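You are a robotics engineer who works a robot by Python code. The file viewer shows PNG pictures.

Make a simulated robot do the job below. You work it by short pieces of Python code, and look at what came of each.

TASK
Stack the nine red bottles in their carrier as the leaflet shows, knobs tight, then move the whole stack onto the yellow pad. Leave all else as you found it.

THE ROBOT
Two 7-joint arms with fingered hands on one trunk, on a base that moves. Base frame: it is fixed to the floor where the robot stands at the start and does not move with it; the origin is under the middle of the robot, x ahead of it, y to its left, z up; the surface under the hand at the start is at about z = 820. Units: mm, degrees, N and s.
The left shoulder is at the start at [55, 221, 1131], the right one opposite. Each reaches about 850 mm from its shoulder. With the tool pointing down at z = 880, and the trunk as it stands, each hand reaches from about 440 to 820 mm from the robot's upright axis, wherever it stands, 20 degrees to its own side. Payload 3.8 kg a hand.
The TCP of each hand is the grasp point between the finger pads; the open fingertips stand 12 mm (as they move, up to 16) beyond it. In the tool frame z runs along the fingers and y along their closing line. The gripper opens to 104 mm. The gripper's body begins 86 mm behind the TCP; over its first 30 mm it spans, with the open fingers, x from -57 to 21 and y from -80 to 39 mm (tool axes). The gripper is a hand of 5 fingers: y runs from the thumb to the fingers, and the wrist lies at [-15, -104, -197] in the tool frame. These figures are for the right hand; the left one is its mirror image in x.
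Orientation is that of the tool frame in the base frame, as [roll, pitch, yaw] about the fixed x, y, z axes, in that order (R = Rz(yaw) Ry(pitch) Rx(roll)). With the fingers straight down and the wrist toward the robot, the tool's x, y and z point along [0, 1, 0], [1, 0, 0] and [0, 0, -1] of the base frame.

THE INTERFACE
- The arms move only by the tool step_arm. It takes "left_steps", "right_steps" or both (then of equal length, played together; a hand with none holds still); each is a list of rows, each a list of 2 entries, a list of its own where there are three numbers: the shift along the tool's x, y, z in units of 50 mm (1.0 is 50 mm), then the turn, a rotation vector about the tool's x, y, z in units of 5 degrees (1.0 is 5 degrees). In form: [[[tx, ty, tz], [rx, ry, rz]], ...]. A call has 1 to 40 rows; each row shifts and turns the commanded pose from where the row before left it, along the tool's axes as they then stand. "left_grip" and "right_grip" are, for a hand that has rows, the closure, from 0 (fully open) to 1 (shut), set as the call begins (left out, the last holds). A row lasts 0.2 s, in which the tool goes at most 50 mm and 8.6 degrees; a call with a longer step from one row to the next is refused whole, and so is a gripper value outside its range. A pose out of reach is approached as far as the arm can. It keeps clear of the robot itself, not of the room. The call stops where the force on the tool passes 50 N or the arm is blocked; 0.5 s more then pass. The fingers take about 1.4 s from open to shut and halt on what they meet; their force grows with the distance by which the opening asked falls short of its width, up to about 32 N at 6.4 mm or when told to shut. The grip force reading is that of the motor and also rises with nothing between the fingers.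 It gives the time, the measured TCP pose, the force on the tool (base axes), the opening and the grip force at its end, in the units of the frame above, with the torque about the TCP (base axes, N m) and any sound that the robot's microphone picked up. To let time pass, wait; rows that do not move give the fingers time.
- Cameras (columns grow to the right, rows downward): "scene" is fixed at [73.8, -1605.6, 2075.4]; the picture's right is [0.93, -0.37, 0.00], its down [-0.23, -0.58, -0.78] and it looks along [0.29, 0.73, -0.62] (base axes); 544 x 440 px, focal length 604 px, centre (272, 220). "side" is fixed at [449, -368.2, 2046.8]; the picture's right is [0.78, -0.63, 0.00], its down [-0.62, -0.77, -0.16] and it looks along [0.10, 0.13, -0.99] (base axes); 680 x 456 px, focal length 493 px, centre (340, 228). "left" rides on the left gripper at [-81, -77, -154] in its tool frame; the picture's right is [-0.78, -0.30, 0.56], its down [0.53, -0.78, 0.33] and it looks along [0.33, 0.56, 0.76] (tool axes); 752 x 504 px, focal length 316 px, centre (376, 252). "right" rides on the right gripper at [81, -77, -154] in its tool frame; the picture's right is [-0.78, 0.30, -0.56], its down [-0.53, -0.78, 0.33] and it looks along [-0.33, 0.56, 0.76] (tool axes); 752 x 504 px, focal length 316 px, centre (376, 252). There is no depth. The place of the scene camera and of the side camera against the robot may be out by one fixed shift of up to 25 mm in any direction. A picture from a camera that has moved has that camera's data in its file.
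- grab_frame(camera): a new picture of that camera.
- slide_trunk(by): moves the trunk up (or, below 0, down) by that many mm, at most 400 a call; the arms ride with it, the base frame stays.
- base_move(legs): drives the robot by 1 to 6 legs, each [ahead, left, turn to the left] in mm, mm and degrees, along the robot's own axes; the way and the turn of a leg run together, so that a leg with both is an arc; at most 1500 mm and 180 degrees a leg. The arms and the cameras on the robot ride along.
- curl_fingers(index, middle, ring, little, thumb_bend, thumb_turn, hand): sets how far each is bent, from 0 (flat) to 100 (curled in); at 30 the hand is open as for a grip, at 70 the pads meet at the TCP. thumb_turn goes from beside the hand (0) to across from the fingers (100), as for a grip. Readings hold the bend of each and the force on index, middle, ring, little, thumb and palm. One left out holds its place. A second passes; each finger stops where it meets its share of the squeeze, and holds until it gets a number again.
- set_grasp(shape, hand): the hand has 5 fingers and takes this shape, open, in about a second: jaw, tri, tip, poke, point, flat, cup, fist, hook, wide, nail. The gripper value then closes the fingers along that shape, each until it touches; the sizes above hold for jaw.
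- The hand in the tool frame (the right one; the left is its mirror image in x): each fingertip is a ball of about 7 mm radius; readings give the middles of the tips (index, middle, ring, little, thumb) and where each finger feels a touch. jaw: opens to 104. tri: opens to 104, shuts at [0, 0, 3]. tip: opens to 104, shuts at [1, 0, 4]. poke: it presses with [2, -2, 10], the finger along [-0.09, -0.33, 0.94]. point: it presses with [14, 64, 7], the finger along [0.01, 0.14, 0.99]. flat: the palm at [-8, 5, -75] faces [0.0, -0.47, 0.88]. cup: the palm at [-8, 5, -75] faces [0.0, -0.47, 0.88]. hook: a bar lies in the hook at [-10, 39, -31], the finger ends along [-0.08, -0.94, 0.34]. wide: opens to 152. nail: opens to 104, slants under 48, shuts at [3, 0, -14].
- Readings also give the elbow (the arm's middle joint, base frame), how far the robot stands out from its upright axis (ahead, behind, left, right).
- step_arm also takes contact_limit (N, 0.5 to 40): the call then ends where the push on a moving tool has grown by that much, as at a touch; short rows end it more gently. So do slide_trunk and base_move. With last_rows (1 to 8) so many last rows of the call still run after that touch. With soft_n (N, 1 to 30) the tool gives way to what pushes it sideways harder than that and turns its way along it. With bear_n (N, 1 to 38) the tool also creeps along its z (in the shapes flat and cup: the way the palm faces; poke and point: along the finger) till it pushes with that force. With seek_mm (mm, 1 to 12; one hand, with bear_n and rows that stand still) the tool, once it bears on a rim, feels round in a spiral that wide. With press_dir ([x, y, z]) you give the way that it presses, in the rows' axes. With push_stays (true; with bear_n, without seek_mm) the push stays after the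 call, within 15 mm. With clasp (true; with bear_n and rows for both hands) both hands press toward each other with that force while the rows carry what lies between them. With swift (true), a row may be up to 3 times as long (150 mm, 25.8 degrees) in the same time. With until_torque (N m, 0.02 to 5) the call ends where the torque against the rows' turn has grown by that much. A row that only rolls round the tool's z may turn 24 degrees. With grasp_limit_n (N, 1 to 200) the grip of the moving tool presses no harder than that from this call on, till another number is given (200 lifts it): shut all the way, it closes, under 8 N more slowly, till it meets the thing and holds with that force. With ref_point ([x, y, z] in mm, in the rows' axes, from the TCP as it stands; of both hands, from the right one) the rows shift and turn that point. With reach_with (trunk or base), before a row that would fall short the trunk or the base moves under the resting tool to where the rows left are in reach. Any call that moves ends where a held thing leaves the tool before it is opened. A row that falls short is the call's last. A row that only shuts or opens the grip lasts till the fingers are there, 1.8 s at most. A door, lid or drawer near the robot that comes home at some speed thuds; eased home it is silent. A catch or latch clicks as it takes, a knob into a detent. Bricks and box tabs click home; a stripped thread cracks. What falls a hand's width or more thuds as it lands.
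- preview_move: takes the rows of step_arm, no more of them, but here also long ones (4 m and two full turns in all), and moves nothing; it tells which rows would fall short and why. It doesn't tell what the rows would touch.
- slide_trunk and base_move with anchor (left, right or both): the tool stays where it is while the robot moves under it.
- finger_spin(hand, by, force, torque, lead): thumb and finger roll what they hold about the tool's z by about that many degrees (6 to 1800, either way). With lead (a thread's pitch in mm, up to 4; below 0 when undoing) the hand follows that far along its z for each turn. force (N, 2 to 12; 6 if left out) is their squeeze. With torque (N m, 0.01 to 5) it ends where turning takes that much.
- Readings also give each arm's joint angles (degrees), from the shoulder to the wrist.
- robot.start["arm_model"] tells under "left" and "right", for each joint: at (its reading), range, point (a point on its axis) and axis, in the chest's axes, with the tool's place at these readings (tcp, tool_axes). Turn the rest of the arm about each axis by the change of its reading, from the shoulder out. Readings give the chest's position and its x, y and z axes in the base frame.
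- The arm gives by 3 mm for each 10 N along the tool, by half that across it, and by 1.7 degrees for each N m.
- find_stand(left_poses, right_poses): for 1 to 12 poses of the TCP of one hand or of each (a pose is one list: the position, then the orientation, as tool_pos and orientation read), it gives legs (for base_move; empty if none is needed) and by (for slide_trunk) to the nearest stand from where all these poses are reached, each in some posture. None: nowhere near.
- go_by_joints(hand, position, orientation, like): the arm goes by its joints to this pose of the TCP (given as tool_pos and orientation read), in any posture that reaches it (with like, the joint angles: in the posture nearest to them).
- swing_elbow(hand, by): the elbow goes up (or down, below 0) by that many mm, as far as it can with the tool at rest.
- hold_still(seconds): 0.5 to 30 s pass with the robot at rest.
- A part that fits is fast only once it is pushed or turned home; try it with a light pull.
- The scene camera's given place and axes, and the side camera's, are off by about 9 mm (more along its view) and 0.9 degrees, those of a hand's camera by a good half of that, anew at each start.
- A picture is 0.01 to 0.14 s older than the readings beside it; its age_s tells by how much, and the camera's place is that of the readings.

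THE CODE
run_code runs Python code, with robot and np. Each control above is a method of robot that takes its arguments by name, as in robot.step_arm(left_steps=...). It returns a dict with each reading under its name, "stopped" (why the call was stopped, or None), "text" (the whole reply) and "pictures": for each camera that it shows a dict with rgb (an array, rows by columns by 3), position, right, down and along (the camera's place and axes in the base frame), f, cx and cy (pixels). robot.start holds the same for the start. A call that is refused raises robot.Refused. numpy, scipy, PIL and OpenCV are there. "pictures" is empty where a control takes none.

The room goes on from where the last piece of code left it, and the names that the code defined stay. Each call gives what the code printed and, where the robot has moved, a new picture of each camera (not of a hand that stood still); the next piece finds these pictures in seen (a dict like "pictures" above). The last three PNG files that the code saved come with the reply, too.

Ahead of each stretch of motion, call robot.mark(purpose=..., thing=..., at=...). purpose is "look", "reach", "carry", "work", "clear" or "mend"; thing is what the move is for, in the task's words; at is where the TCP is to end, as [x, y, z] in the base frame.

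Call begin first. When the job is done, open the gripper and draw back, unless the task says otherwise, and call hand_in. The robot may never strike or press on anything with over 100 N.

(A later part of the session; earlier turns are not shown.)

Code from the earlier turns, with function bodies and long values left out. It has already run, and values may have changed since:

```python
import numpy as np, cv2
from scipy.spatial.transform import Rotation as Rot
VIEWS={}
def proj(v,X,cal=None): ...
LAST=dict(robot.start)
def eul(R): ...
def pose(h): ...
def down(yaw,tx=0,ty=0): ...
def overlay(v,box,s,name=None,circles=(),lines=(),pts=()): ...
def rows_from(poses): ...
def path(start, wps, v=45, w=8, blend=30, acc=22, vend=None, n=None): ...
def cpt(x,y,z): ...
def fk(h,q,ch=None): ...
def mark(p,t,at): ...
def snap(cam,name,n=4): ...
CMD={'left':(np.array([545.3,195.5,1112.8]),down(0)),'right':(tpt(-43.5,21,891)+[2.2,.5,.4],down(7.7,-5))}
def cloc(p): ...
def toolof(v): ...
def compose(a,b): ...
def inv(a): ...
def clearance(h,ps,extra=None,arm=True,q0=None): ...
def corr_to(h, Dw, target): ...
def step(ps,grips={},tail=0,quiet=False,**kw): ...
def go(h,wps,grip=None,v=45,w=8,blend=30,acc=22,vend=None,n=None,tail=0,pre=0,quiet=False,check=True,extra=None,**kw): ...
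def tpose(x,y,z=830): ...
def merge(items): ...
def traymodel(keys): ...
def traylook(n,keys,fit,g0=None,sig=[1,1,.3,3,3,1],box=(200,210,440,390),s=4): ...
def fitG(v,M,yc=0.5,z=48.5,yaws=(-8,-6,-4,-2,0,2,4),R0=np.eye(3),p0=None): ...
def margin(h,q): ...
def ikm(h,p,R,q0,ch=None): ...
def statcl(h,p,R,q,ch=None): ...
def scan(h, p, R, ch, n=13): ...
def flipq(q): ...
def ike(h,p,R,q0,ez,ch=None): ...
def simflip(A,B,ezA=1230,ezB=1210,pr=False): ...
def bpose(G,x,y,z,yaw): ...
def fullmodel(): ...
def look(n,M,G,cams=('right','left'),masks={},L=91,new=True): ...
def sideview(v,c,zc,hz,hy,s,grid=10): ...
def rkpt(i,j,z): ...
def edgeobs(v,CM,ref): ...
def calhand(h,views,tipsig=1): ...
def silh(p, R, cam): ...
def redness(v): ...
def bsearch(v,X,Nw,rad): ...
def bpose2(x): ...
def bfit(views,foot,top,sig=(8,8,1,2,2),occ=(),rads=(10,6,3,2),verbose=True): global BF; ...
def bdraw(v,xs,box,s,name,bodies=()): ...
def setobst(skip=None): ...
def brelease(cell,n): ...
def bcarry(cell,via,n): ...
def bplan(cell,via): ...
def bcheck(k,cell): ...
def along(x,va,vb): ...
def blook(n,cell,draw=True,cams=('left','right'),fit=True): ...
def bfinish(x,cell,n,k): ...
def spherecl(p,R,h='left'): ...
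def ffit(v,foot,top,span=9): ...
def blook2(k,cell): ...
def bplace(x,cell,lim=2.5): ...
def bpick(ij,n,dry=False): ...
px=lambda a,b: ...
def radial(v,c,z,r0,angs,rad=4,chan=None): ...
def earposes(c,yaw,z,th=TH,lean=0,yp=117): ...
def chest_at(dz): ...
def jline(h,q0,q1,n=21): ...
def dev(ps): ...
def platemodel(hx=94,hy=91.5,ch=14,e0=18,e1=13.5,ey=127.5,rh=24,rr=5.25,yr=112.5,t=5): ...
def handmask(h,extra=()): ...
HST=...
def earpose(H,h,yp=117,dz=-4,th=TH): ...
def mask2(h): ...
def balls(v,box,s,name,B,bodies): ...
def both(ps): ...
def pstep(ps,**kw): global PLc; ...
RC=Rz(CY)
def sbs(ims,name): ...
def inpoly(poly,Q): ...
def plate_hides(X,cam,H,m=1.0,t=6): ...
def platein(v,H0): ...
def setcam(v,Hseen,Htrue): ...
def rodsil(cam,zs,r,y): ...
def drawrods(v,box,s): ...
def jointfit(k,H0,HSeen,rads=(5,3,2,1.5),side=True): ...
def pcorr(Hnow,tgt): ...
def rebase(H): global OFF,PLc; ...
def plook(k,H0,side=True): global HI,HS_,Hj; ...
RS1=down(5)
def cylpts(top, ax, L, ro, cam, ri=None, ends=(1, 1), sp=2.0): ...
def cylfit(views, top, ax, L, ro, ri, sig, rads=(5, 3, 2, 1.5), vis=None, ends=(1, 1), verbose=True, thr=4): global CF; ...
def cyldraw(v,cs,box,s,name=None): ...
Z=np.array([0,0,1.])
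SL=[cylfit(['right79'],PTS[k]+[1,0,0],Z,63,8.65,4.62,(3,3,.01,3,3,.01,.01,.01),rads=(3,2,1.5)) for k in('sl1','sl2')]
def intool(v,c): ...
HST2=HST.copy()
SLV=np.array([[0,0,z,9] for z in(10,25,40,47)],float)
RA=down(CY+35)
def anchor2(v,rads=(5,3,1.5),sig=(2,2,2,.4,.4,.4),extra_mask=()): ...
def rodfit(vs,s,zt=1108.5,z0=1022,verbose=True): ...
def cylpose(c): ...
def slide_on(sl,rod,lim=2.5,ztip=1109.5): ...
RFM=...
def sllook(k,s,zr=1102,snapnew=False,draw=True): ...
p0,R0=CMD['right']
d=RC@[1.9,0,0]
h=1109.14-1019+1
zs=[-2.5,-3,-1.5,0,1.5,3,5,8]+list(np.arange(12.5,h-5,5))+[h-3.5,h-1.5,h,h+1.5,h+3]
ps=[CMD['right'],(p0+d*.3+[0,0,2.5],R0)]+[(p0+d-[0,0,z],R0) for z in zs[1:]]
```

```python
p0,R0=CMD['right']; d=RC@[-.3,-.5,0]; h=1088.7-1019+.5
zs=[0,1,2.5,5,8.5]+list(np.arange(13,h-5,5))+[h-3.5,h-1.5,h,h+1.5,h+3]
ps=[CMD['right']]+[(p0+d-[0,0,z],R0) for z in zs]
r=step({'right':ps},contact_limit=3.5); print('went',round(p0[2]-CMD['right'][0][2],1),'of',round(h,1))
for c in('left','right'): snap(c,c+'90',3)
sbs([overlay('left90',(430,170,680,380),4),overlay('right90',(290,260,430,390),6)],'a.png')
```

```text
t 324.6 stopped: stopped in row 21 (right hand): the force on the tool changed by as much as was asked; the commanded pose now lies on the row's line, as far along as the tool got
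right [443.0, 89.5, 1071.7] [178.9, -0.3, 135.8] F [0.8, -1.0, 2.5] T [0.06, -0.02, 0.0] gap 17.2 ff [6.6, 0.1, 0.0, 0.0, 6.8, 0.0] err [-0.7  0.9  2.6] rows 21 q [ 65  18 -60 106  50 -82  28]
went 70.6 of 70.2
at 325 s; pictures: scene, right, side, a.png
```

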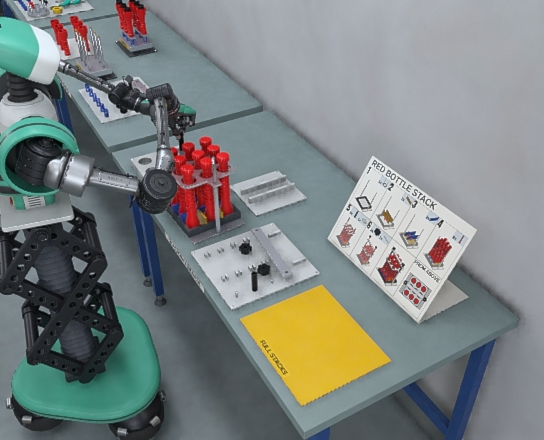

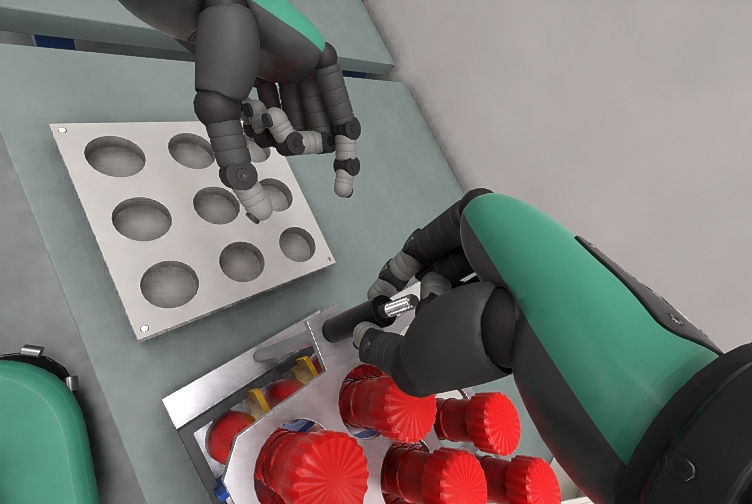

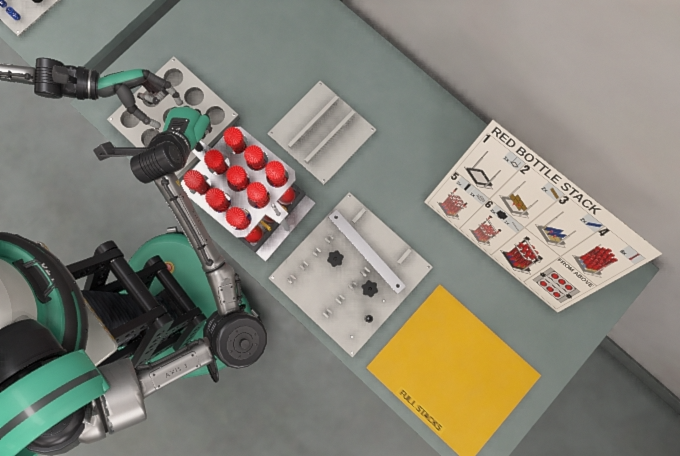

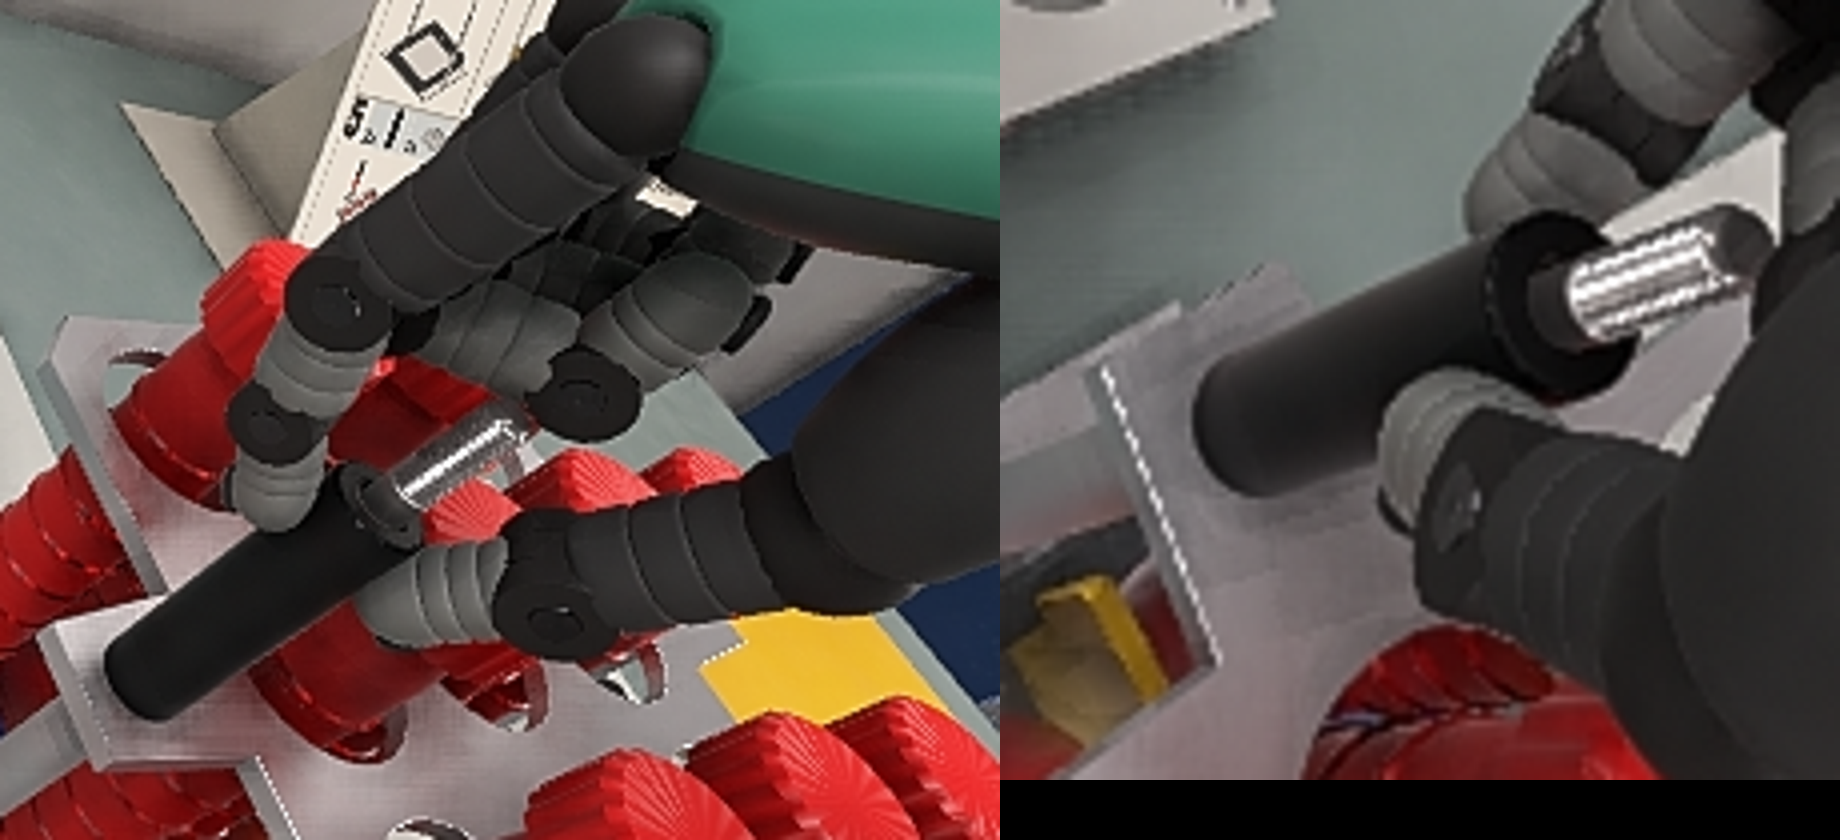

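```python
p0,R0=CMD['right']; H2=np.array([499.6,-426.6,916.])
wps=[p0+[0,0,78],(np.array([462,-130,1158.]),down(28)),(np.array([495,-380,1030.]),down(8)),(H2+[0,0,35],RS1),(H2,RS1)]
ps=[CMD['right'],(p0+[0,0,.6],R0)]+path((p0+[0,0,.6],R0),wps,v=46,acc=9,blend=30)[1:]
HS=HST; print(clearance('right',ps[4:])); t=robot.preview_move(right_steps=rows_from(ps))['text']; print(t[:60]); assert t.startswith('every row')
mark('clear','black sleeve 1',p0+[0,0,78]); mark('reach','black sleeve 2',H2-[0,0,28])
r=step({'right':ps},{'right':.68},tail=1)
v=snap('right','right91',4); VIEWS[v]['mask']=[]
c=cylfit([v],SL[1][0],Z,63,8.65,4.62,(3,3,3,3,3,.01,.01,.01),rads=(5,3,2,1.5)); print(intool(v,c),c[0],c[1],r['right_fingertips'])
cyldraw(v,[c],(280,240,420,400),6,'a.png');
```

```text
Traceback (most recent call last):
  File "code26", line 20, in clearance
    q,e=ik(h,p,R,q); J=fk(h,q)[2]; F=np.array([J[5]+(J[3]-J[5])*u for u in np.linspace(0,1,10)]); P=np.vstack([P,F]); rr=np.concatenate([rr,[36]*10])
        ~~^^^^^^^^^
  File "code11", line 19, in ik
    s=least_squares(res,np.clip(q0,m['rng'][:,0]+.1,m['rng'][:,1]-.1),bounds=(m['rng'][:,0],m['rng'][:,1]))
  File "code11", line 16, in res
    a,B,J,_=fk(h,q,ch); r=[(a-p),np.degrees(Rot.from_matrix(B.T@R).as_rotvec())*3,(q-q0)*wq*0.1]
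            ~~^^^^^^^^
  File "code11", line 11, in fk
    Ri=rod(m['ax'][i],np.radians(q[i]-m['at'][i])); t=t+R@(m['pt'][i]-Ri@m['pt'][i]); R=R@Ri
TypeError: 'tuple' object is not callable
at 325 s; pictures: none, as the robot has not moved
```

```python
def rod(a,t):
    a=np.asarray(a,float)/np.linalg.norm(a); K=np.array([[0,-a[2],a[1]],[a[2],0,-a[0]],[-a[1],a[0],0]]); return np.eye(3)+np.sin(t)*K+(1-np.cos(t))*K@K
print(fk('right',np.array(LAST['right_joint angles']))[0],pose('right')[0])
print(clearance('right',ps[4:])); t=robot.preview_move(right_steps=rows_from(ps))['text']; print(t[:60]); assert t.startswith('every row')
mark('reach','black sleeve 2, after letting go of sleeve 1',H2-[0,0,28])
r=step({'right':ps},{'right':.68},tail=1)
v=snap('right','right91',4); VIEWS[v]['mask']=[]
c=cylfit([v],SL[1][0],Z,63,8.65,4.62,(3,3,3,3,3,.01,.01,.01),rads=(5,3,2,1.5)); print(intool(v,c),c[0],c[1],r['right_fingertips'])
cyldraw(v,[c],(280,240,420,400),6,'a.png');
```

```text
[ 443.35   89.81 1073.39] [ 443.    89.5 1071.7]
{'rodL': (17, 0, 0), 'rodR': (19, 6, 0), 'c01': (57, 0, 3), 'c-11': (59, 0, 3)}
every row is in reach
right fingertips at the last pose, as 
t 330.2 stopped: None
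right [499.5, -427.9, 918.2] [179.9, 0.5, 95.3] F [-0.8, 0.2, -0.5] T [-0.01, 0.0, 0.0] gap 29.5 ff [0.1, 0.0, 0.1, 0.0, 0.0, 0.0] err [-0.1 -1.3  2.2] rows 22 q [ 22  75 -31  96  67 -44  12]
cyl [ 0.05 -0.94 -0.59 -0.11 -0.48 -0.    0.   -0.  ] n [120] med 0.09 sd [0.4  0.37 0.84 0.27 0.25]
(array([ 1.4, -0.5, 24.1]), array([ 2.4, -0.7, 87. ])) [ 499.22 -427.31  894.19] [ 0.   -0.01  1.  ] [[-0.1, 24.1, 4.0], [-8.2, -3.0, -47.3], [-24.9, -6.6, -55.5], [-36.5, -7.8, -62.7], [-0.6, -23.5, 2.6]]
at 330 s; pictures: scene, right, side, a.png
```

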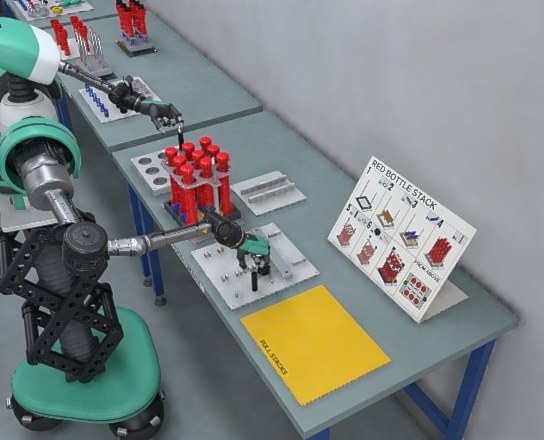

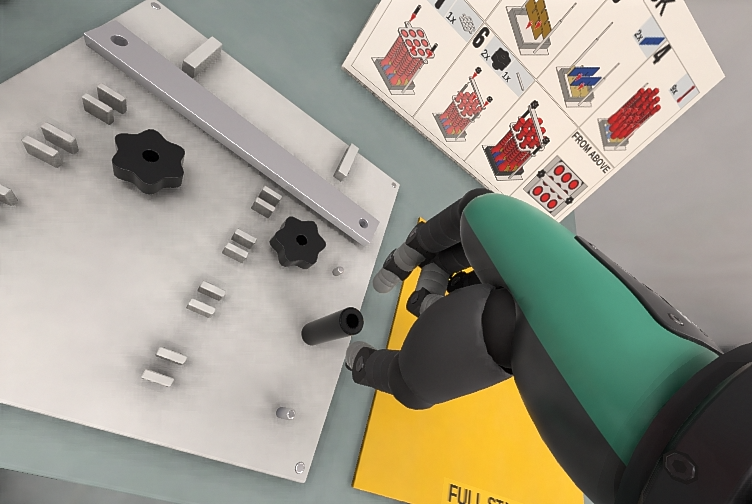

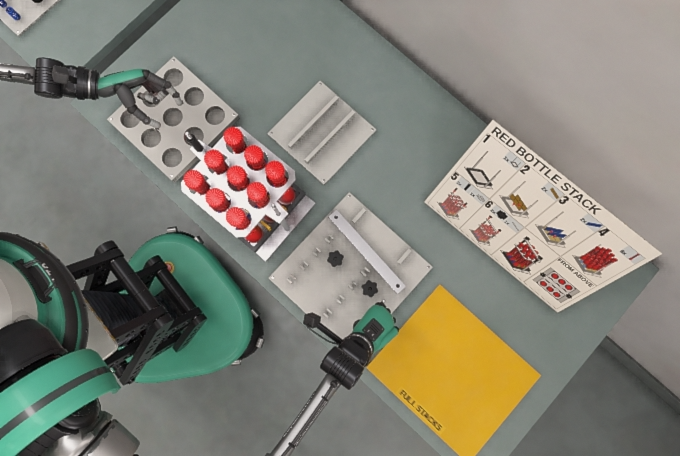

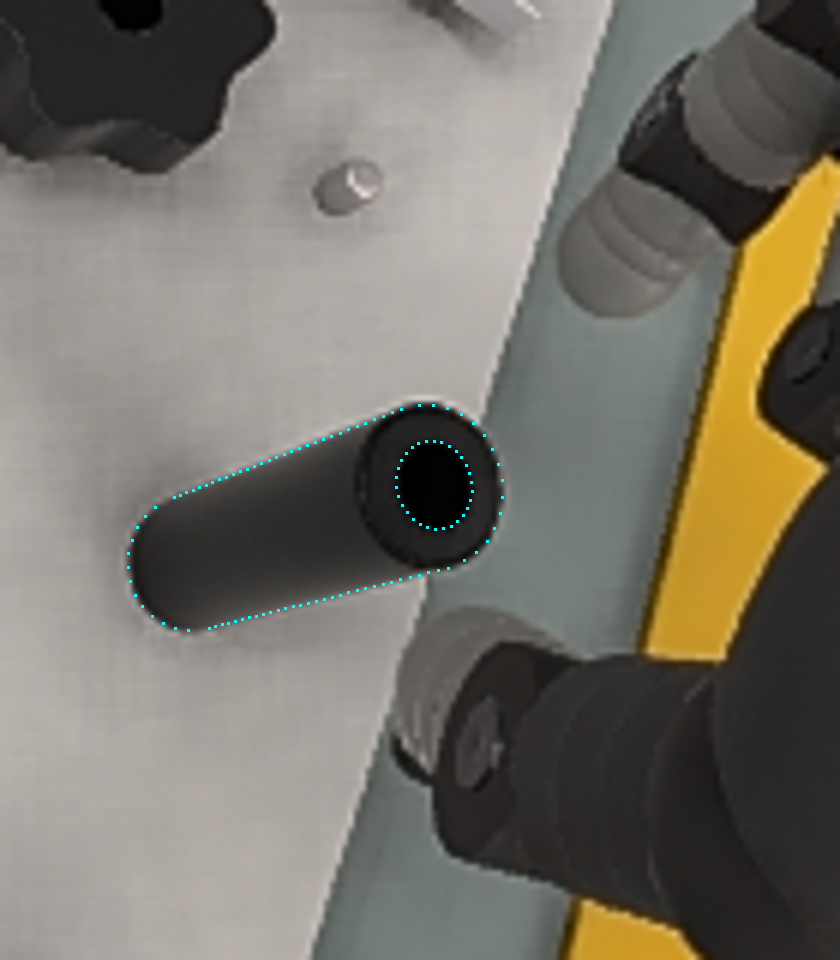

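```python
p,R=toolof('right91'); SO=np.array([.2,.2,-8]); tgt=CMD['right'][0]+(c[0]-R@SO-p)
r=go('right',[tgt],v=12,acc=6,tail=1,check=False)
v=snap('right','right92',3); VIEWS[v]['mask']=[]
p,R=toolof(v); c=cylfit([v],p+R@SO,Z,63,8.65,4.62,(3,3,3,3,3,.01,.01,.01),rads=(5,3,2,1.5)); t,b=intool(v,c); print(t,b)
assert np.abs(t-SO).max()<3
d=(t-SO)*[1,1,0]; p0,R0=CMD['right']; T=(p0+R0@d*(1 if np.linalg.norm(d)>.9 else 0),R0)
r=step({'right':[CMD['right']]+[T]*6},{'right':1},grasp_limit_n=8); print(r['right_fingertips'],r.get('right_touch'))
v=snap('right','right93',3); overlay(v,(300,240,440,400),6,'a.png');
```

```text
t 331.5 stopped: None
right [499.1, -425.4, 886.9] [179.9, 0.5, 95.3] F [0.7, 0.1, 0.1] T [-0.03, 0.03, 0.02] gap 29.5 ff [0.0, 0.0, 0.0, 0.0, 0.0, 0.0] err [0.2 0.2 3. ] rows 5 q [ 22  73 -35  94  64 -41  12]
cyl [-0.08 -2.45 -0.8  -0.26 -2.12 -0.   -0.    0.  ] n [120] med 0.13 sd [0.38 0.36 0.65 0.25 0.24]
[-2.2 -0.1 -7.2] [-1.3 -0.4 55.8]
t 333.2 stopped: None
right [498.5, -429.0, 887.8] [179.9, 0.5, 95.3] F [0.0, 0.0, 0.5] T [0.02, 0.0, 0.0] gap 11.3 ff [7.0, 0.0, 0.0, 0.0, 7.1, 0.0] err [-0.3 -0.9  3.9] rows 6 q [ 22  73 -35  93  65 -40  12]
[[0.7, 12.9, 5.0], [-9.4, -2.8, -53.0], [-23.4, -7.8, -62.1], [-36.1, -7.7, -66.9], [-0.7, -15.0, 2.4]] [[0.8, 7.1, 3.6], None, None, None, [-1.5, -9.1, 2.7]]
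at 333 s; pictures: scene, right, side, a.png
```

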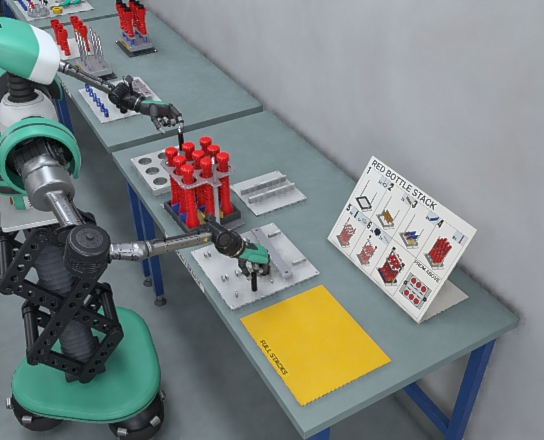

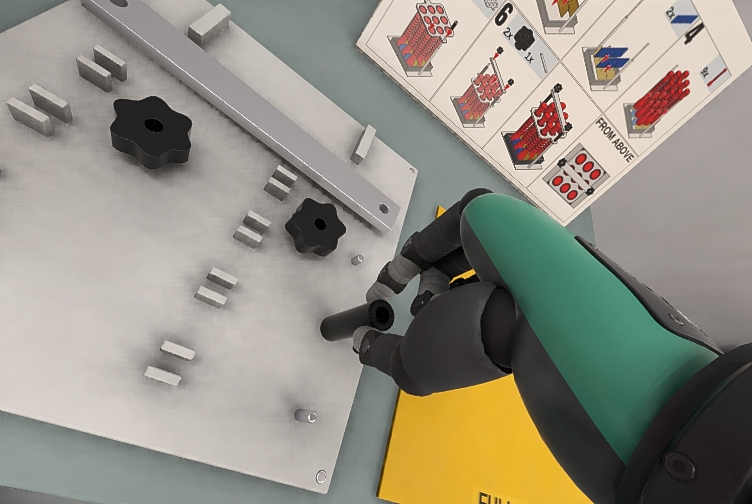

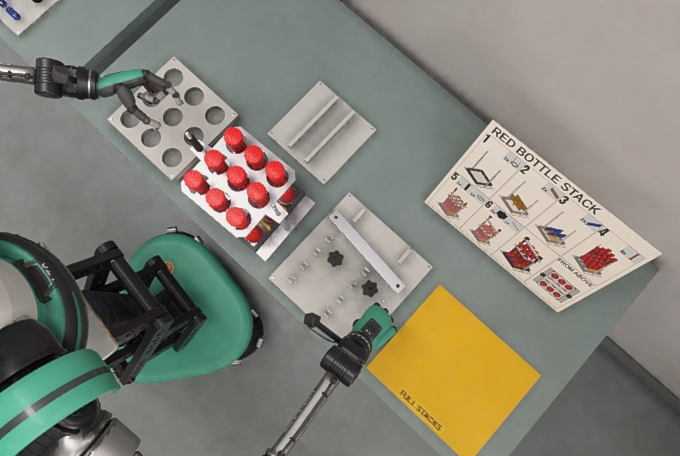

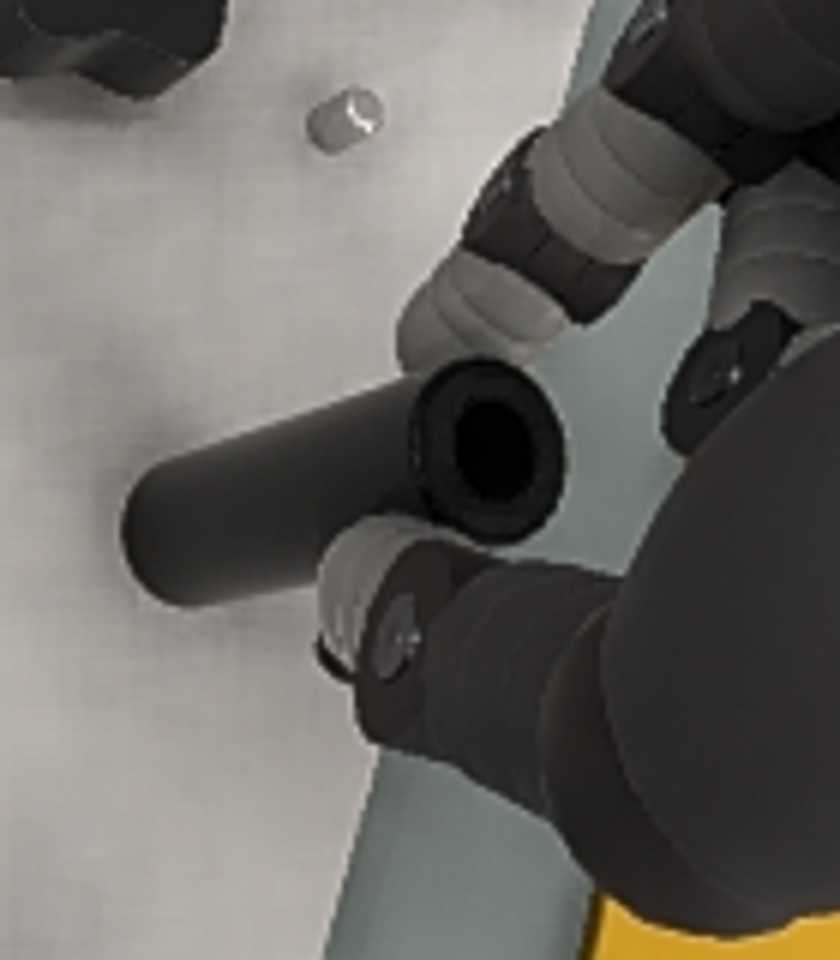

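```python
VIEWS['right93']['mask']=RFM; p,R=toolof('right93')
c=cylfit(['right93'],p+R@[.2,-.8,-7.3],Z,63,8.65,4.62,(2,2,1,3,3,.01,.01,.01),rads=(5,3,2,1.5)); print(intool('right93',c))
Bt=compose(inv((p,R)),cylpose(c)); at=Bt[1][:,2]   # sleeve axis (up) in the tool
def toolfor(Bt,pos,R0):
    a=R0@Bt[1][:,2]; R=Rot.from_rotvec(np.cross(a,Z)).as_matrix()@R0; return np.array(pos)-R@Bt[0],R
T=toolfor(Bt,cpt(0,-112.5,1119),RA); p0=CMD['right'][0]; print(T[0],eul(T[1]))
wps=[p0+[0,0,45],(np.array([492,-300,1120.]),down(22)),(T[0]+[0,-25,34],T[1]),(T[0]+[0,0,24],T[1]),T]
ps=path(CMD['right'],wps,v=46,acc=10,blend=30); HS=HST2; print(len(ps),clearance('right',ps,SLV))
t=robot.preview_move(right_steps=rows_from(ps+[(T[0]-[0,0,100],T[1])]))['text']; print(t[:60]); assert t.startswith('every row')
mark('carry','black sleeve 2, onto the right rod',T[0]-[0,0,100])
r=step({'right':ps},tail=2)
sl,rd_=sllook(94,-1,snapnew=True)
```

```text
cyl [-1.15 -0.38  0.77  0.29  0.4  -0.    0.    0.  ] n [99] med 0.12 sd [0.41 0.37 0.7  0.27 0.24]
(array([-0.1, -2. , -8.1]), array([ 1. , -0.8, 54.9]))
[ 486.5  -130.82 1173.89] [-178.9     1.02  135.58]
16 {'rodR': (3, 14, 22)}
every row is in reach
right fingertips at the last pose, as 
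t 337.1 stopped: None
right [486.7, -129.2, 1175.4] [-178.9, 1.1, 135.9] F [0.4, 0.1, 0.4] T [-0.01, 0.01, 0.02] gap 14.6 ff [3.5, 0.0, 0.0, 0.1, 3.5, 0.0] err [0.2 1.6 1.5] rows 15 q [ 68  42 -39 107  75 -92   5]
left94 anchor [ 0.74  0.73 -3.2   0.16  0.05  0.3 ] n 835 med 0.44
right94 anchor [-0.    0.5  -1.56 -0.14  0.34  0.2 ] n 614 med 0.25
cyl [-0.49 -1.71 -1.08 -2.62 -2.68 -0.    0.   -0.  ] n [47, 100] med 0.14 sd [0.12 0.06 0.11 0.09 0.08]
cyl [ 0.25 -0.77  0.   -1.85  0.05 -0.    0.01  0.  ] n [79, 69] med 0.23 sd [0.15 0.13 0.01 0.22 0.15]
rod [   0.11 -113.3  1105.  ] [  -1.81 -112.11 1022.03]
sleeve top-rod [  -1.18    3.21 1183.29] bottom-rod [  -3.44    2.65 1120.33]
at 337 s; pictures: scene, right, side, a.png
```

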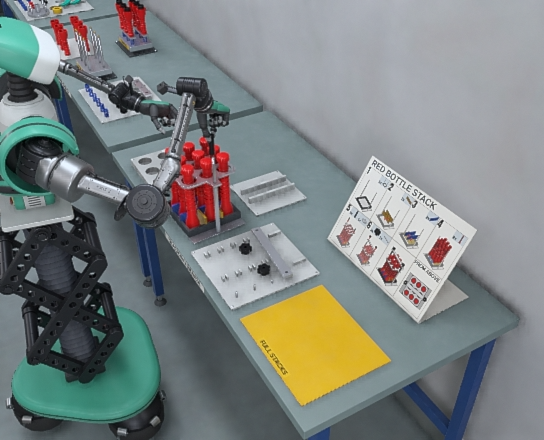

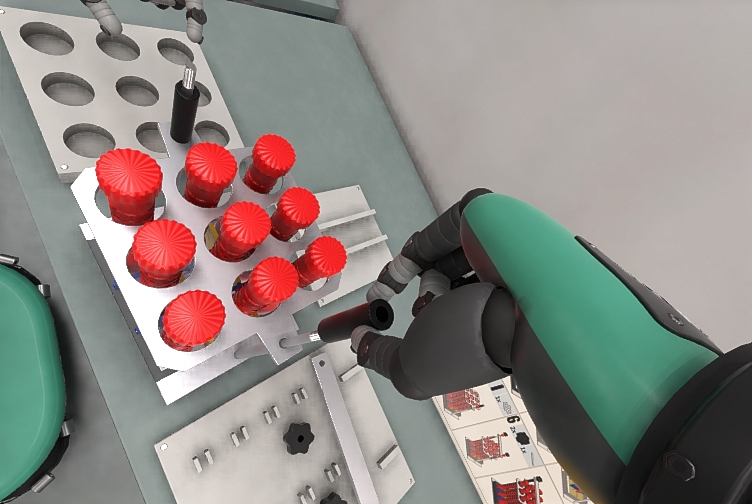

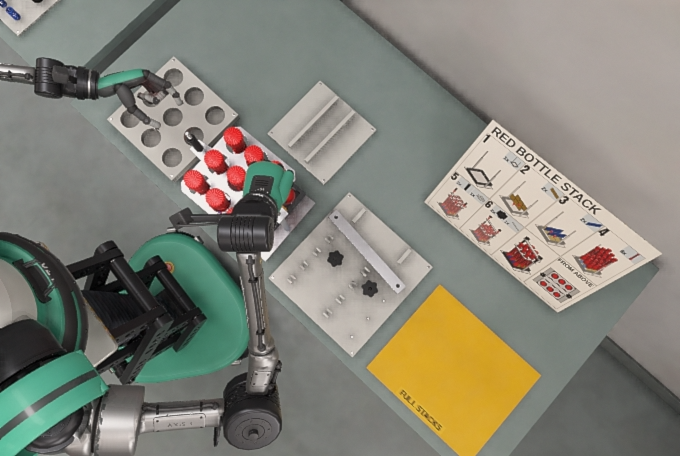

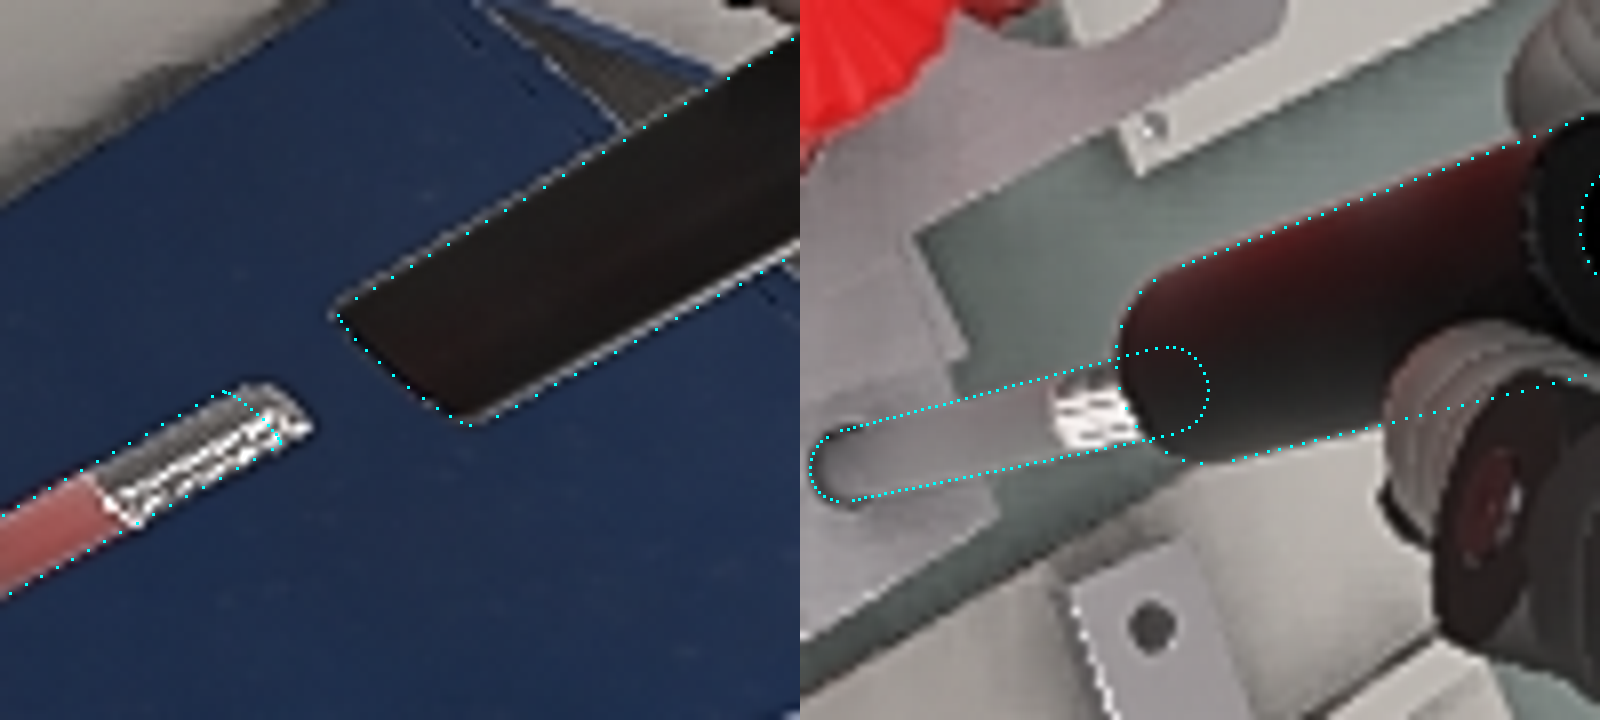

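```python
def sllook(k,s,snapnew=False,draw=True):
    vs=[f'left{k}',f'right{k}']
    if snapnew:
        for c in('left','right'): snap(c,f'{c}{k}',3)
    for v in vs: anchor2(v)
    VIEWS[vs[0]]['mask']=mask2('left')[:1]; VIEWS[vs[1]]['mask']=RFM
    p,R=toolof(vs[1])
    sl=cylfit(vs,p+R@[-.1,-1.5,-8],Z,63,8.7,4.62,(2,2,2,3,3,.01,.01,.01),rads=(5,3,2,1.5),vis=lambda v,X,G,d:(d>22)|(v==vs[1]))
    zb=sl[0][2]-63
    vis=lambda v,X,G,d:(G==0)&((X[:,2]<zb-19)|(v==vs[0]))&(X[:,2]<min(zb-5,1105))&((X[:,2]>1068)|(v==vs[1]))&(X[:,2]>1030)
    rd=cylfit(vs,cpt(0,s*112.5,1105),Z,83,4.05,None,(2,2,.01,2,2,.01,.3,.01),rads=(3,2,1.5),vis=vis,ends=(0,0))
    b=sl[0]-sl[1]*sl[2]; zz=min(zb,1109); rt=rd[0]+rd[1]*(zz-1105)
    print('rod',cloc(rd[0]).round(2),cloc(rd[0]-rd[1]*rd[2]).round(2)); print('sleeve top-rod',(cloc(sl[0])-cloc(rt)*[1,1,0]).round(2),'bottom-rod',(cloc(b)-cloc(rt)*[1,1,0]).round(2))
    if draw:
        ims=[]
        for v in vs:
            u=proj(v,b).astype(int); ims.append(cyldraw(v,[rd,sl],(max(0,u[0]-50),u[1]-45,min(752,u[0]+50),u[1]+45),8))
        sbs(ims,'a.png')
    return sl,rt
sl,rt=sllook(94,-1,draw=False)
B=cylpose(sl); T=corr_to('right',B,(np.array([rt[0],rt[1],B[0][2]]),np.eye(3))); g=B[0][2]-1113.3
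r=step({'right':[CMD['right'],(T[0]-[0,0,.5],T[1]),(T[0]-[0,0,g*.55],T[1]),(T[0]-[0,0,g],T[1])]},tail=1)
sl,rt=sllook(95,-1,snapnew=True)
```

```text
left94 anchor [ 0.74  0.73 -3.2   0.16  0.05  0.3 ] n 835 med 0.44
right94 anchor [-0.    0.5  -1.56 -0.14  0.34  0.2 ] n 614 med 0.25
cyl [ 0.54  0.07 -1.11 -1.58 -0.9  -0.    0.   -0.  ] n [47, 100] med 0.14 sd [0.12 0.06 0.11 0.09 0.08]
cyl [-0.18 -0.54  0.   -0.85 -0.37 -0.   -0.07  0.  ] n [37, 63] med 0.13 sd [0.19 0.13 0.01 0.55 0.16]
rod [  -0.27 -113.   1105.  ] [  -0.9  -112.71 1022.  ]
sleeve top-rod [  -0.83    2.93 1183.29] bottom-rod [  -3.09    2.36 1120.33]
t 337.9 stopped: None
right [488.3, -131.0, 1169.6] [179.2, 2.0, 135.7] F [0.2, -0.3, 0.4] T [-0.02, 0.01, 0.0] gap 15.1 ff [3.6, 0.1, 0.1, 0.0, 3.5, 0.0] err [0.1 2.4 2.6] rows 3 q [ 66  44 -38 109  74 -89   4]
left95 anchor [ 0.7   0.91 -3.14  0.13  0.05  0.29] n 828 med 0.41
right95 anchor [-0.43  0.08 -0.72 -0.06  0.49  0.16] n 644 med 0.26
cyl [ 0.39  0.06 -0.71  0.09 -0.03 -0.   -0.   -0.  ] n [51, 100] med 0.12 sd [0.12 0.06 0.12 0.09 0.08]
cyl [-0.31 -0.24  0.   -0.64 -0.58 -0.   -0.08  0.  ] n [37, 61] med 0.14 sd [0.2  0.14 0.01 0.55 0.16]
rod [  -0.35 -112.68 1105.  ] [  -0.74 -112.95 1022.  ]
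sleeve top-rod [   0.26   -0.34 1177.5 ] bottom-rod [  -0.04   -0.38 1114.5 ]
at 338 s; pictures: scene, right, side, a.png
```

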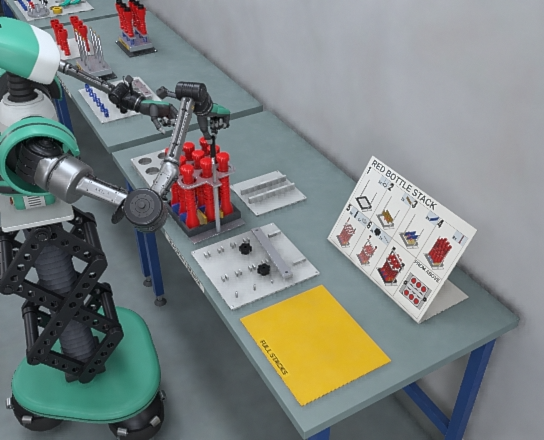

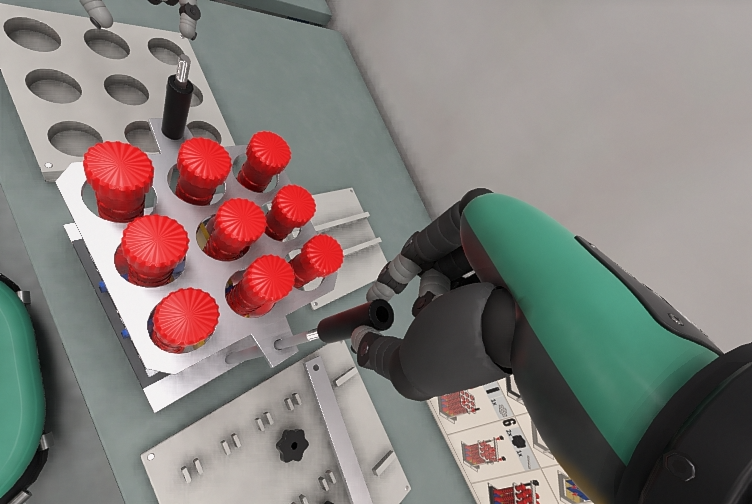

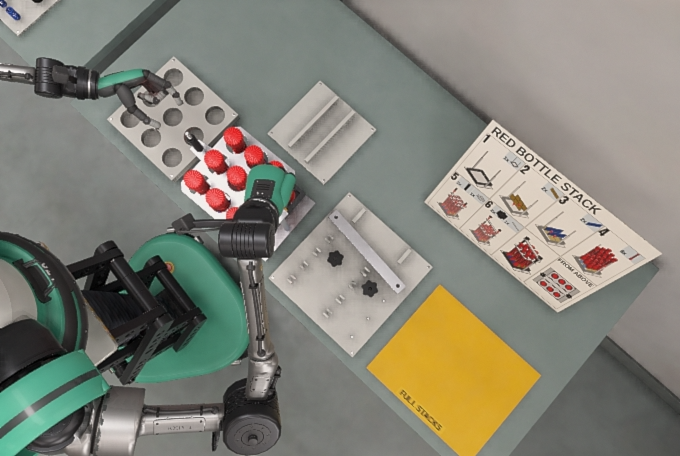

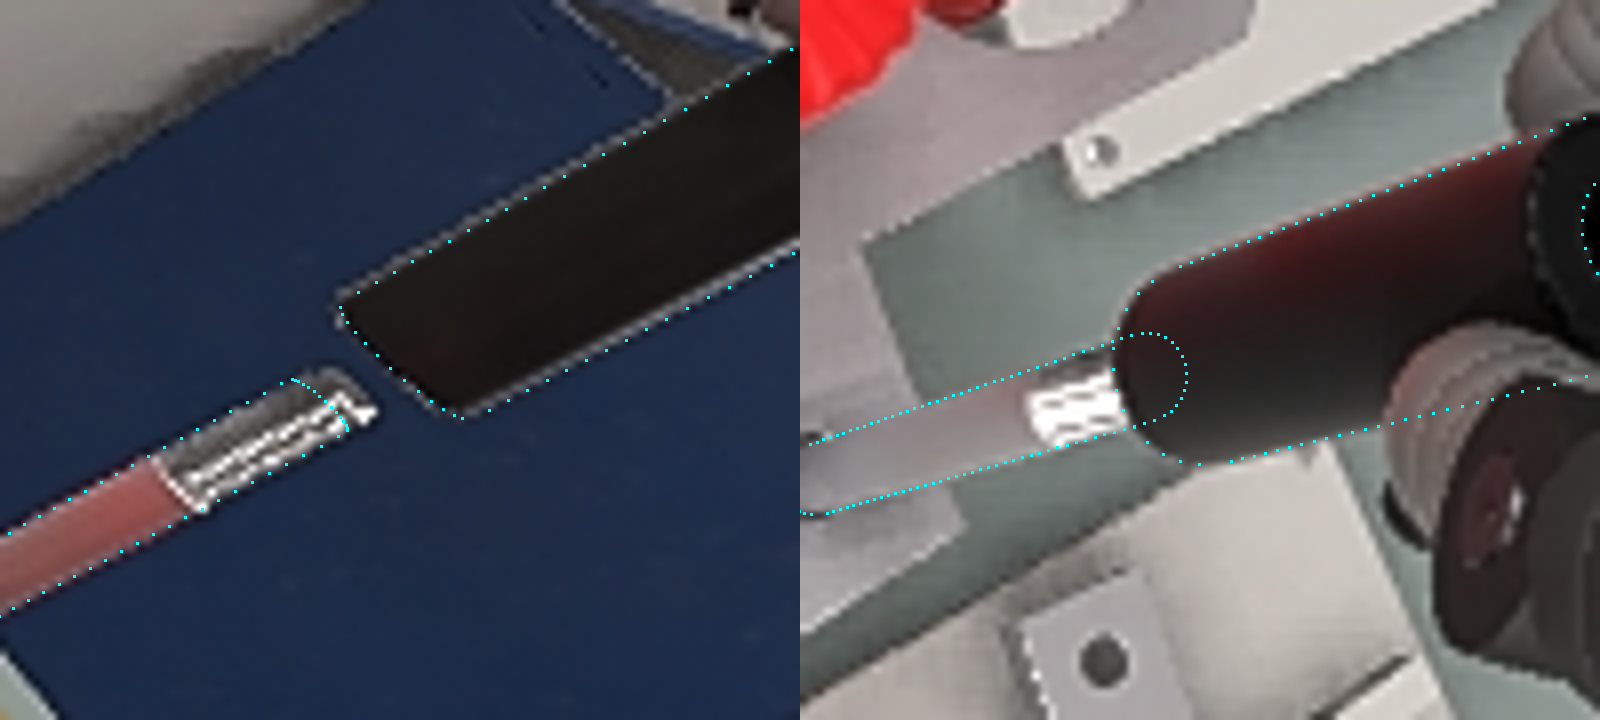

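```python
p0,R0=CMD['right']; d=RC@[0,.3,0]; h=1114.5-1019
zs=[2,4,6,8.5,12,16.5,21,24,26.5,30]+list(np.arange(34.5,h-5,5))+[h-3.5,h-1.5,h,h+1.5,h+3]
r=step({'right':[CMD['right']]+[(p0+d-[0,0,z],R0) for z in zs]},contact_limit=2.5); print('went',round(p0[2]-CMD['right'][0][2],1),'of',round(h,1))
for c in('left','right'): snap(c,c+'96',3)
sbs([overlay('left96',(590,220,752,350),6),overlay('right96',(290,260,430,390),6)],'a.png')
```

```text
t 340.7 stopped: stopped in row 11 (right hand): the force on the tool changed by as much as was asked; the commanded pose now lies on the row's line, as far along as the tool got
right [487.2, -132.6, 1143.3] [179.2, 1.8, 135.8] F [0.2, -0.3, 0.8] T [0.02, 0.03, 0.01] gap 14.2 ff [3.6, 0.0, 0.0, 0.0, 3.7, 0.1] err [-0.9  0.5 74.8] rows 27 q [ 62  45 -38 110  72 -86   4]
went 23.7 of 95.5
at 341 s; pictures: scene, right, side, a.png
```

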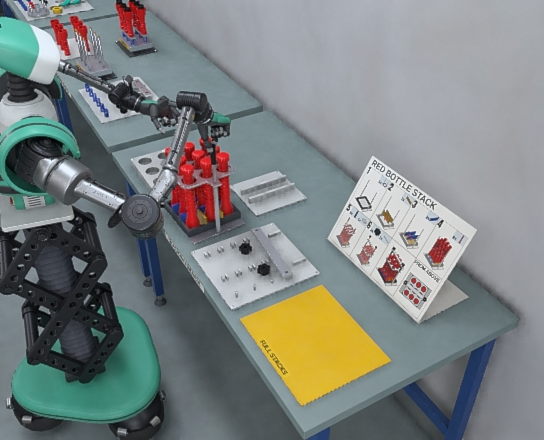

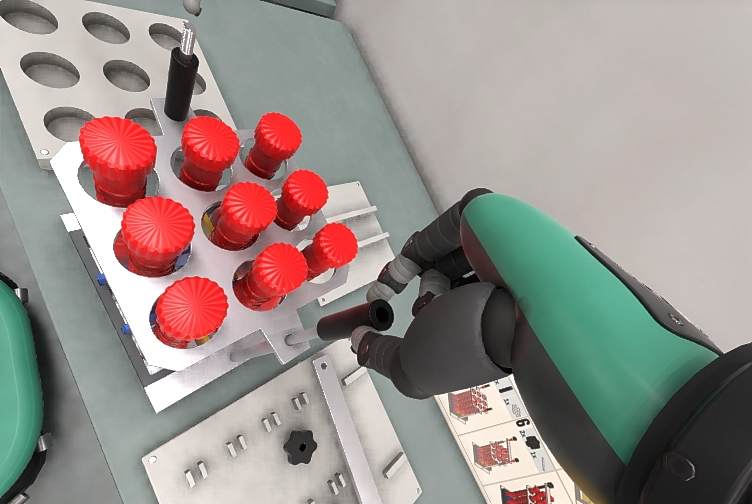

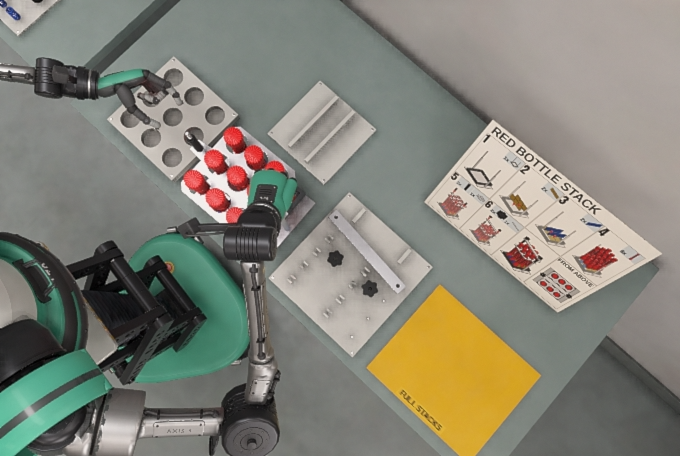

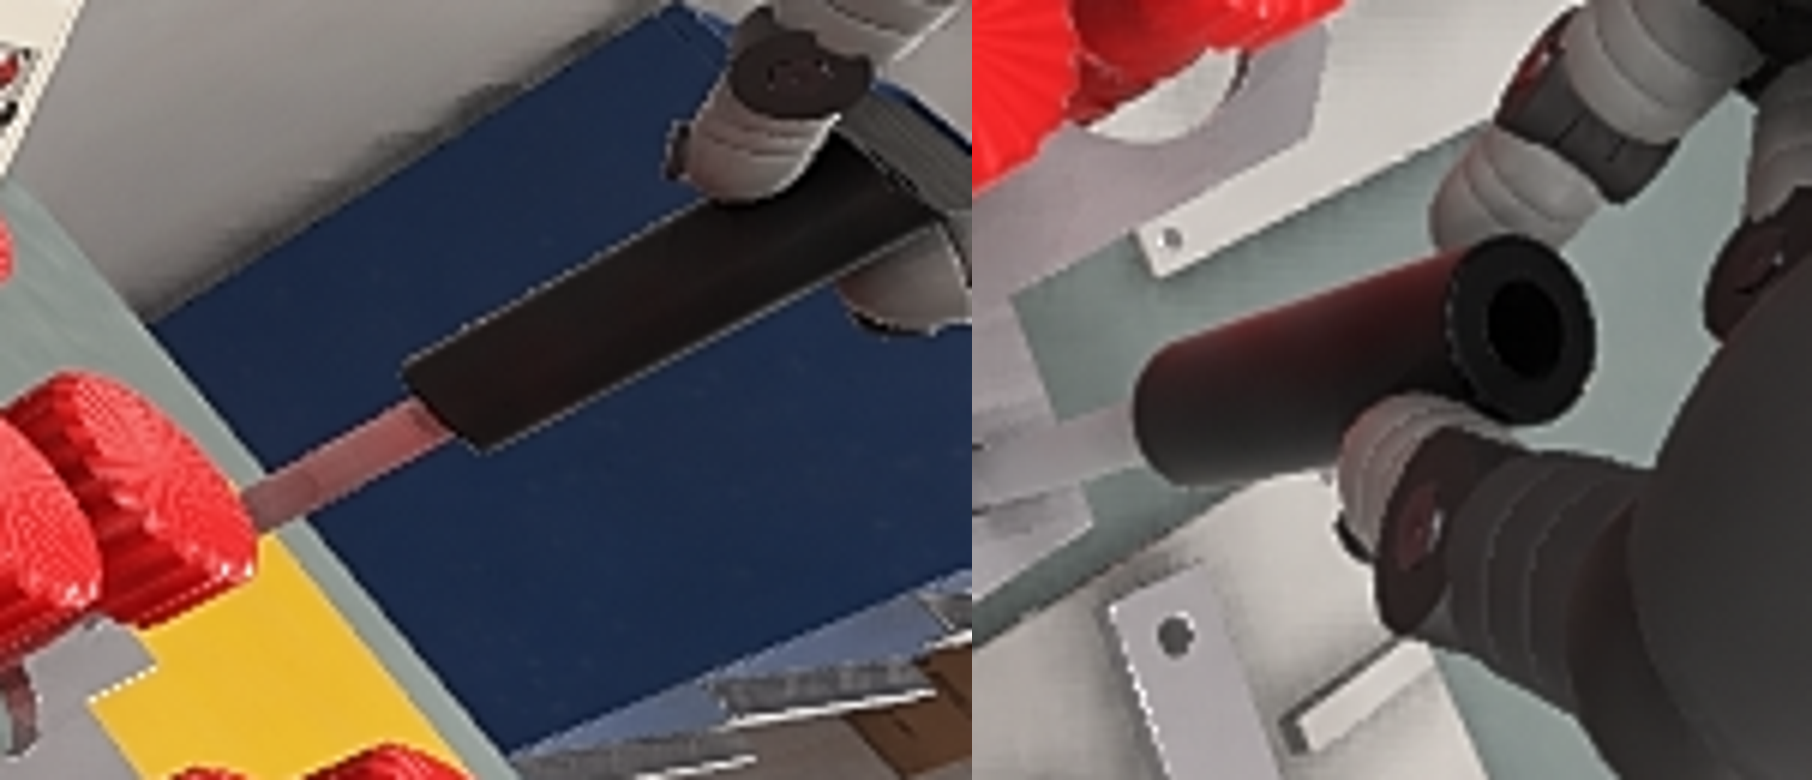

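```python
sl,rt=sllook(96,-1); print(cloc(sl[0]-sl[1]*63),cloc(sl[0]))
```

```text
left96 anchor [ 0.84  0.79 -3.17  0.17  0.11  0.32] n 810 med 0.4
right96 anchor [ 0.12  0.04 -0.98 -0.08  0.41  0.22] n 629 med 0.29
cyl [ 0.61 -0.22 -1.14  0.39  1.21 -0.   -0.01 -0.  ] n [53, 100] med 0.25 sd [0.14 0.07 0.14 0.14 0.09]
cyl [ 0.39 -2.12  0.   -1.68  1.15  0.    0.27  0.  ] n [15, 38] med 0.4 sd [0.81 0.5  0.01 1.43 0.36]
rod [  -0.01 -114.66 1105.  ] [  -1.44 -111.07 1022.09]
sleeve top-rod [  -0.03   -0.51 1150.78] bottom-rod [   0.01    0.94 1087.8 ]
[  -0.29 -112.98 1087.8 ] [  -0.33 -114.43 1150.78]
at 341 s; pictures: a.png
```

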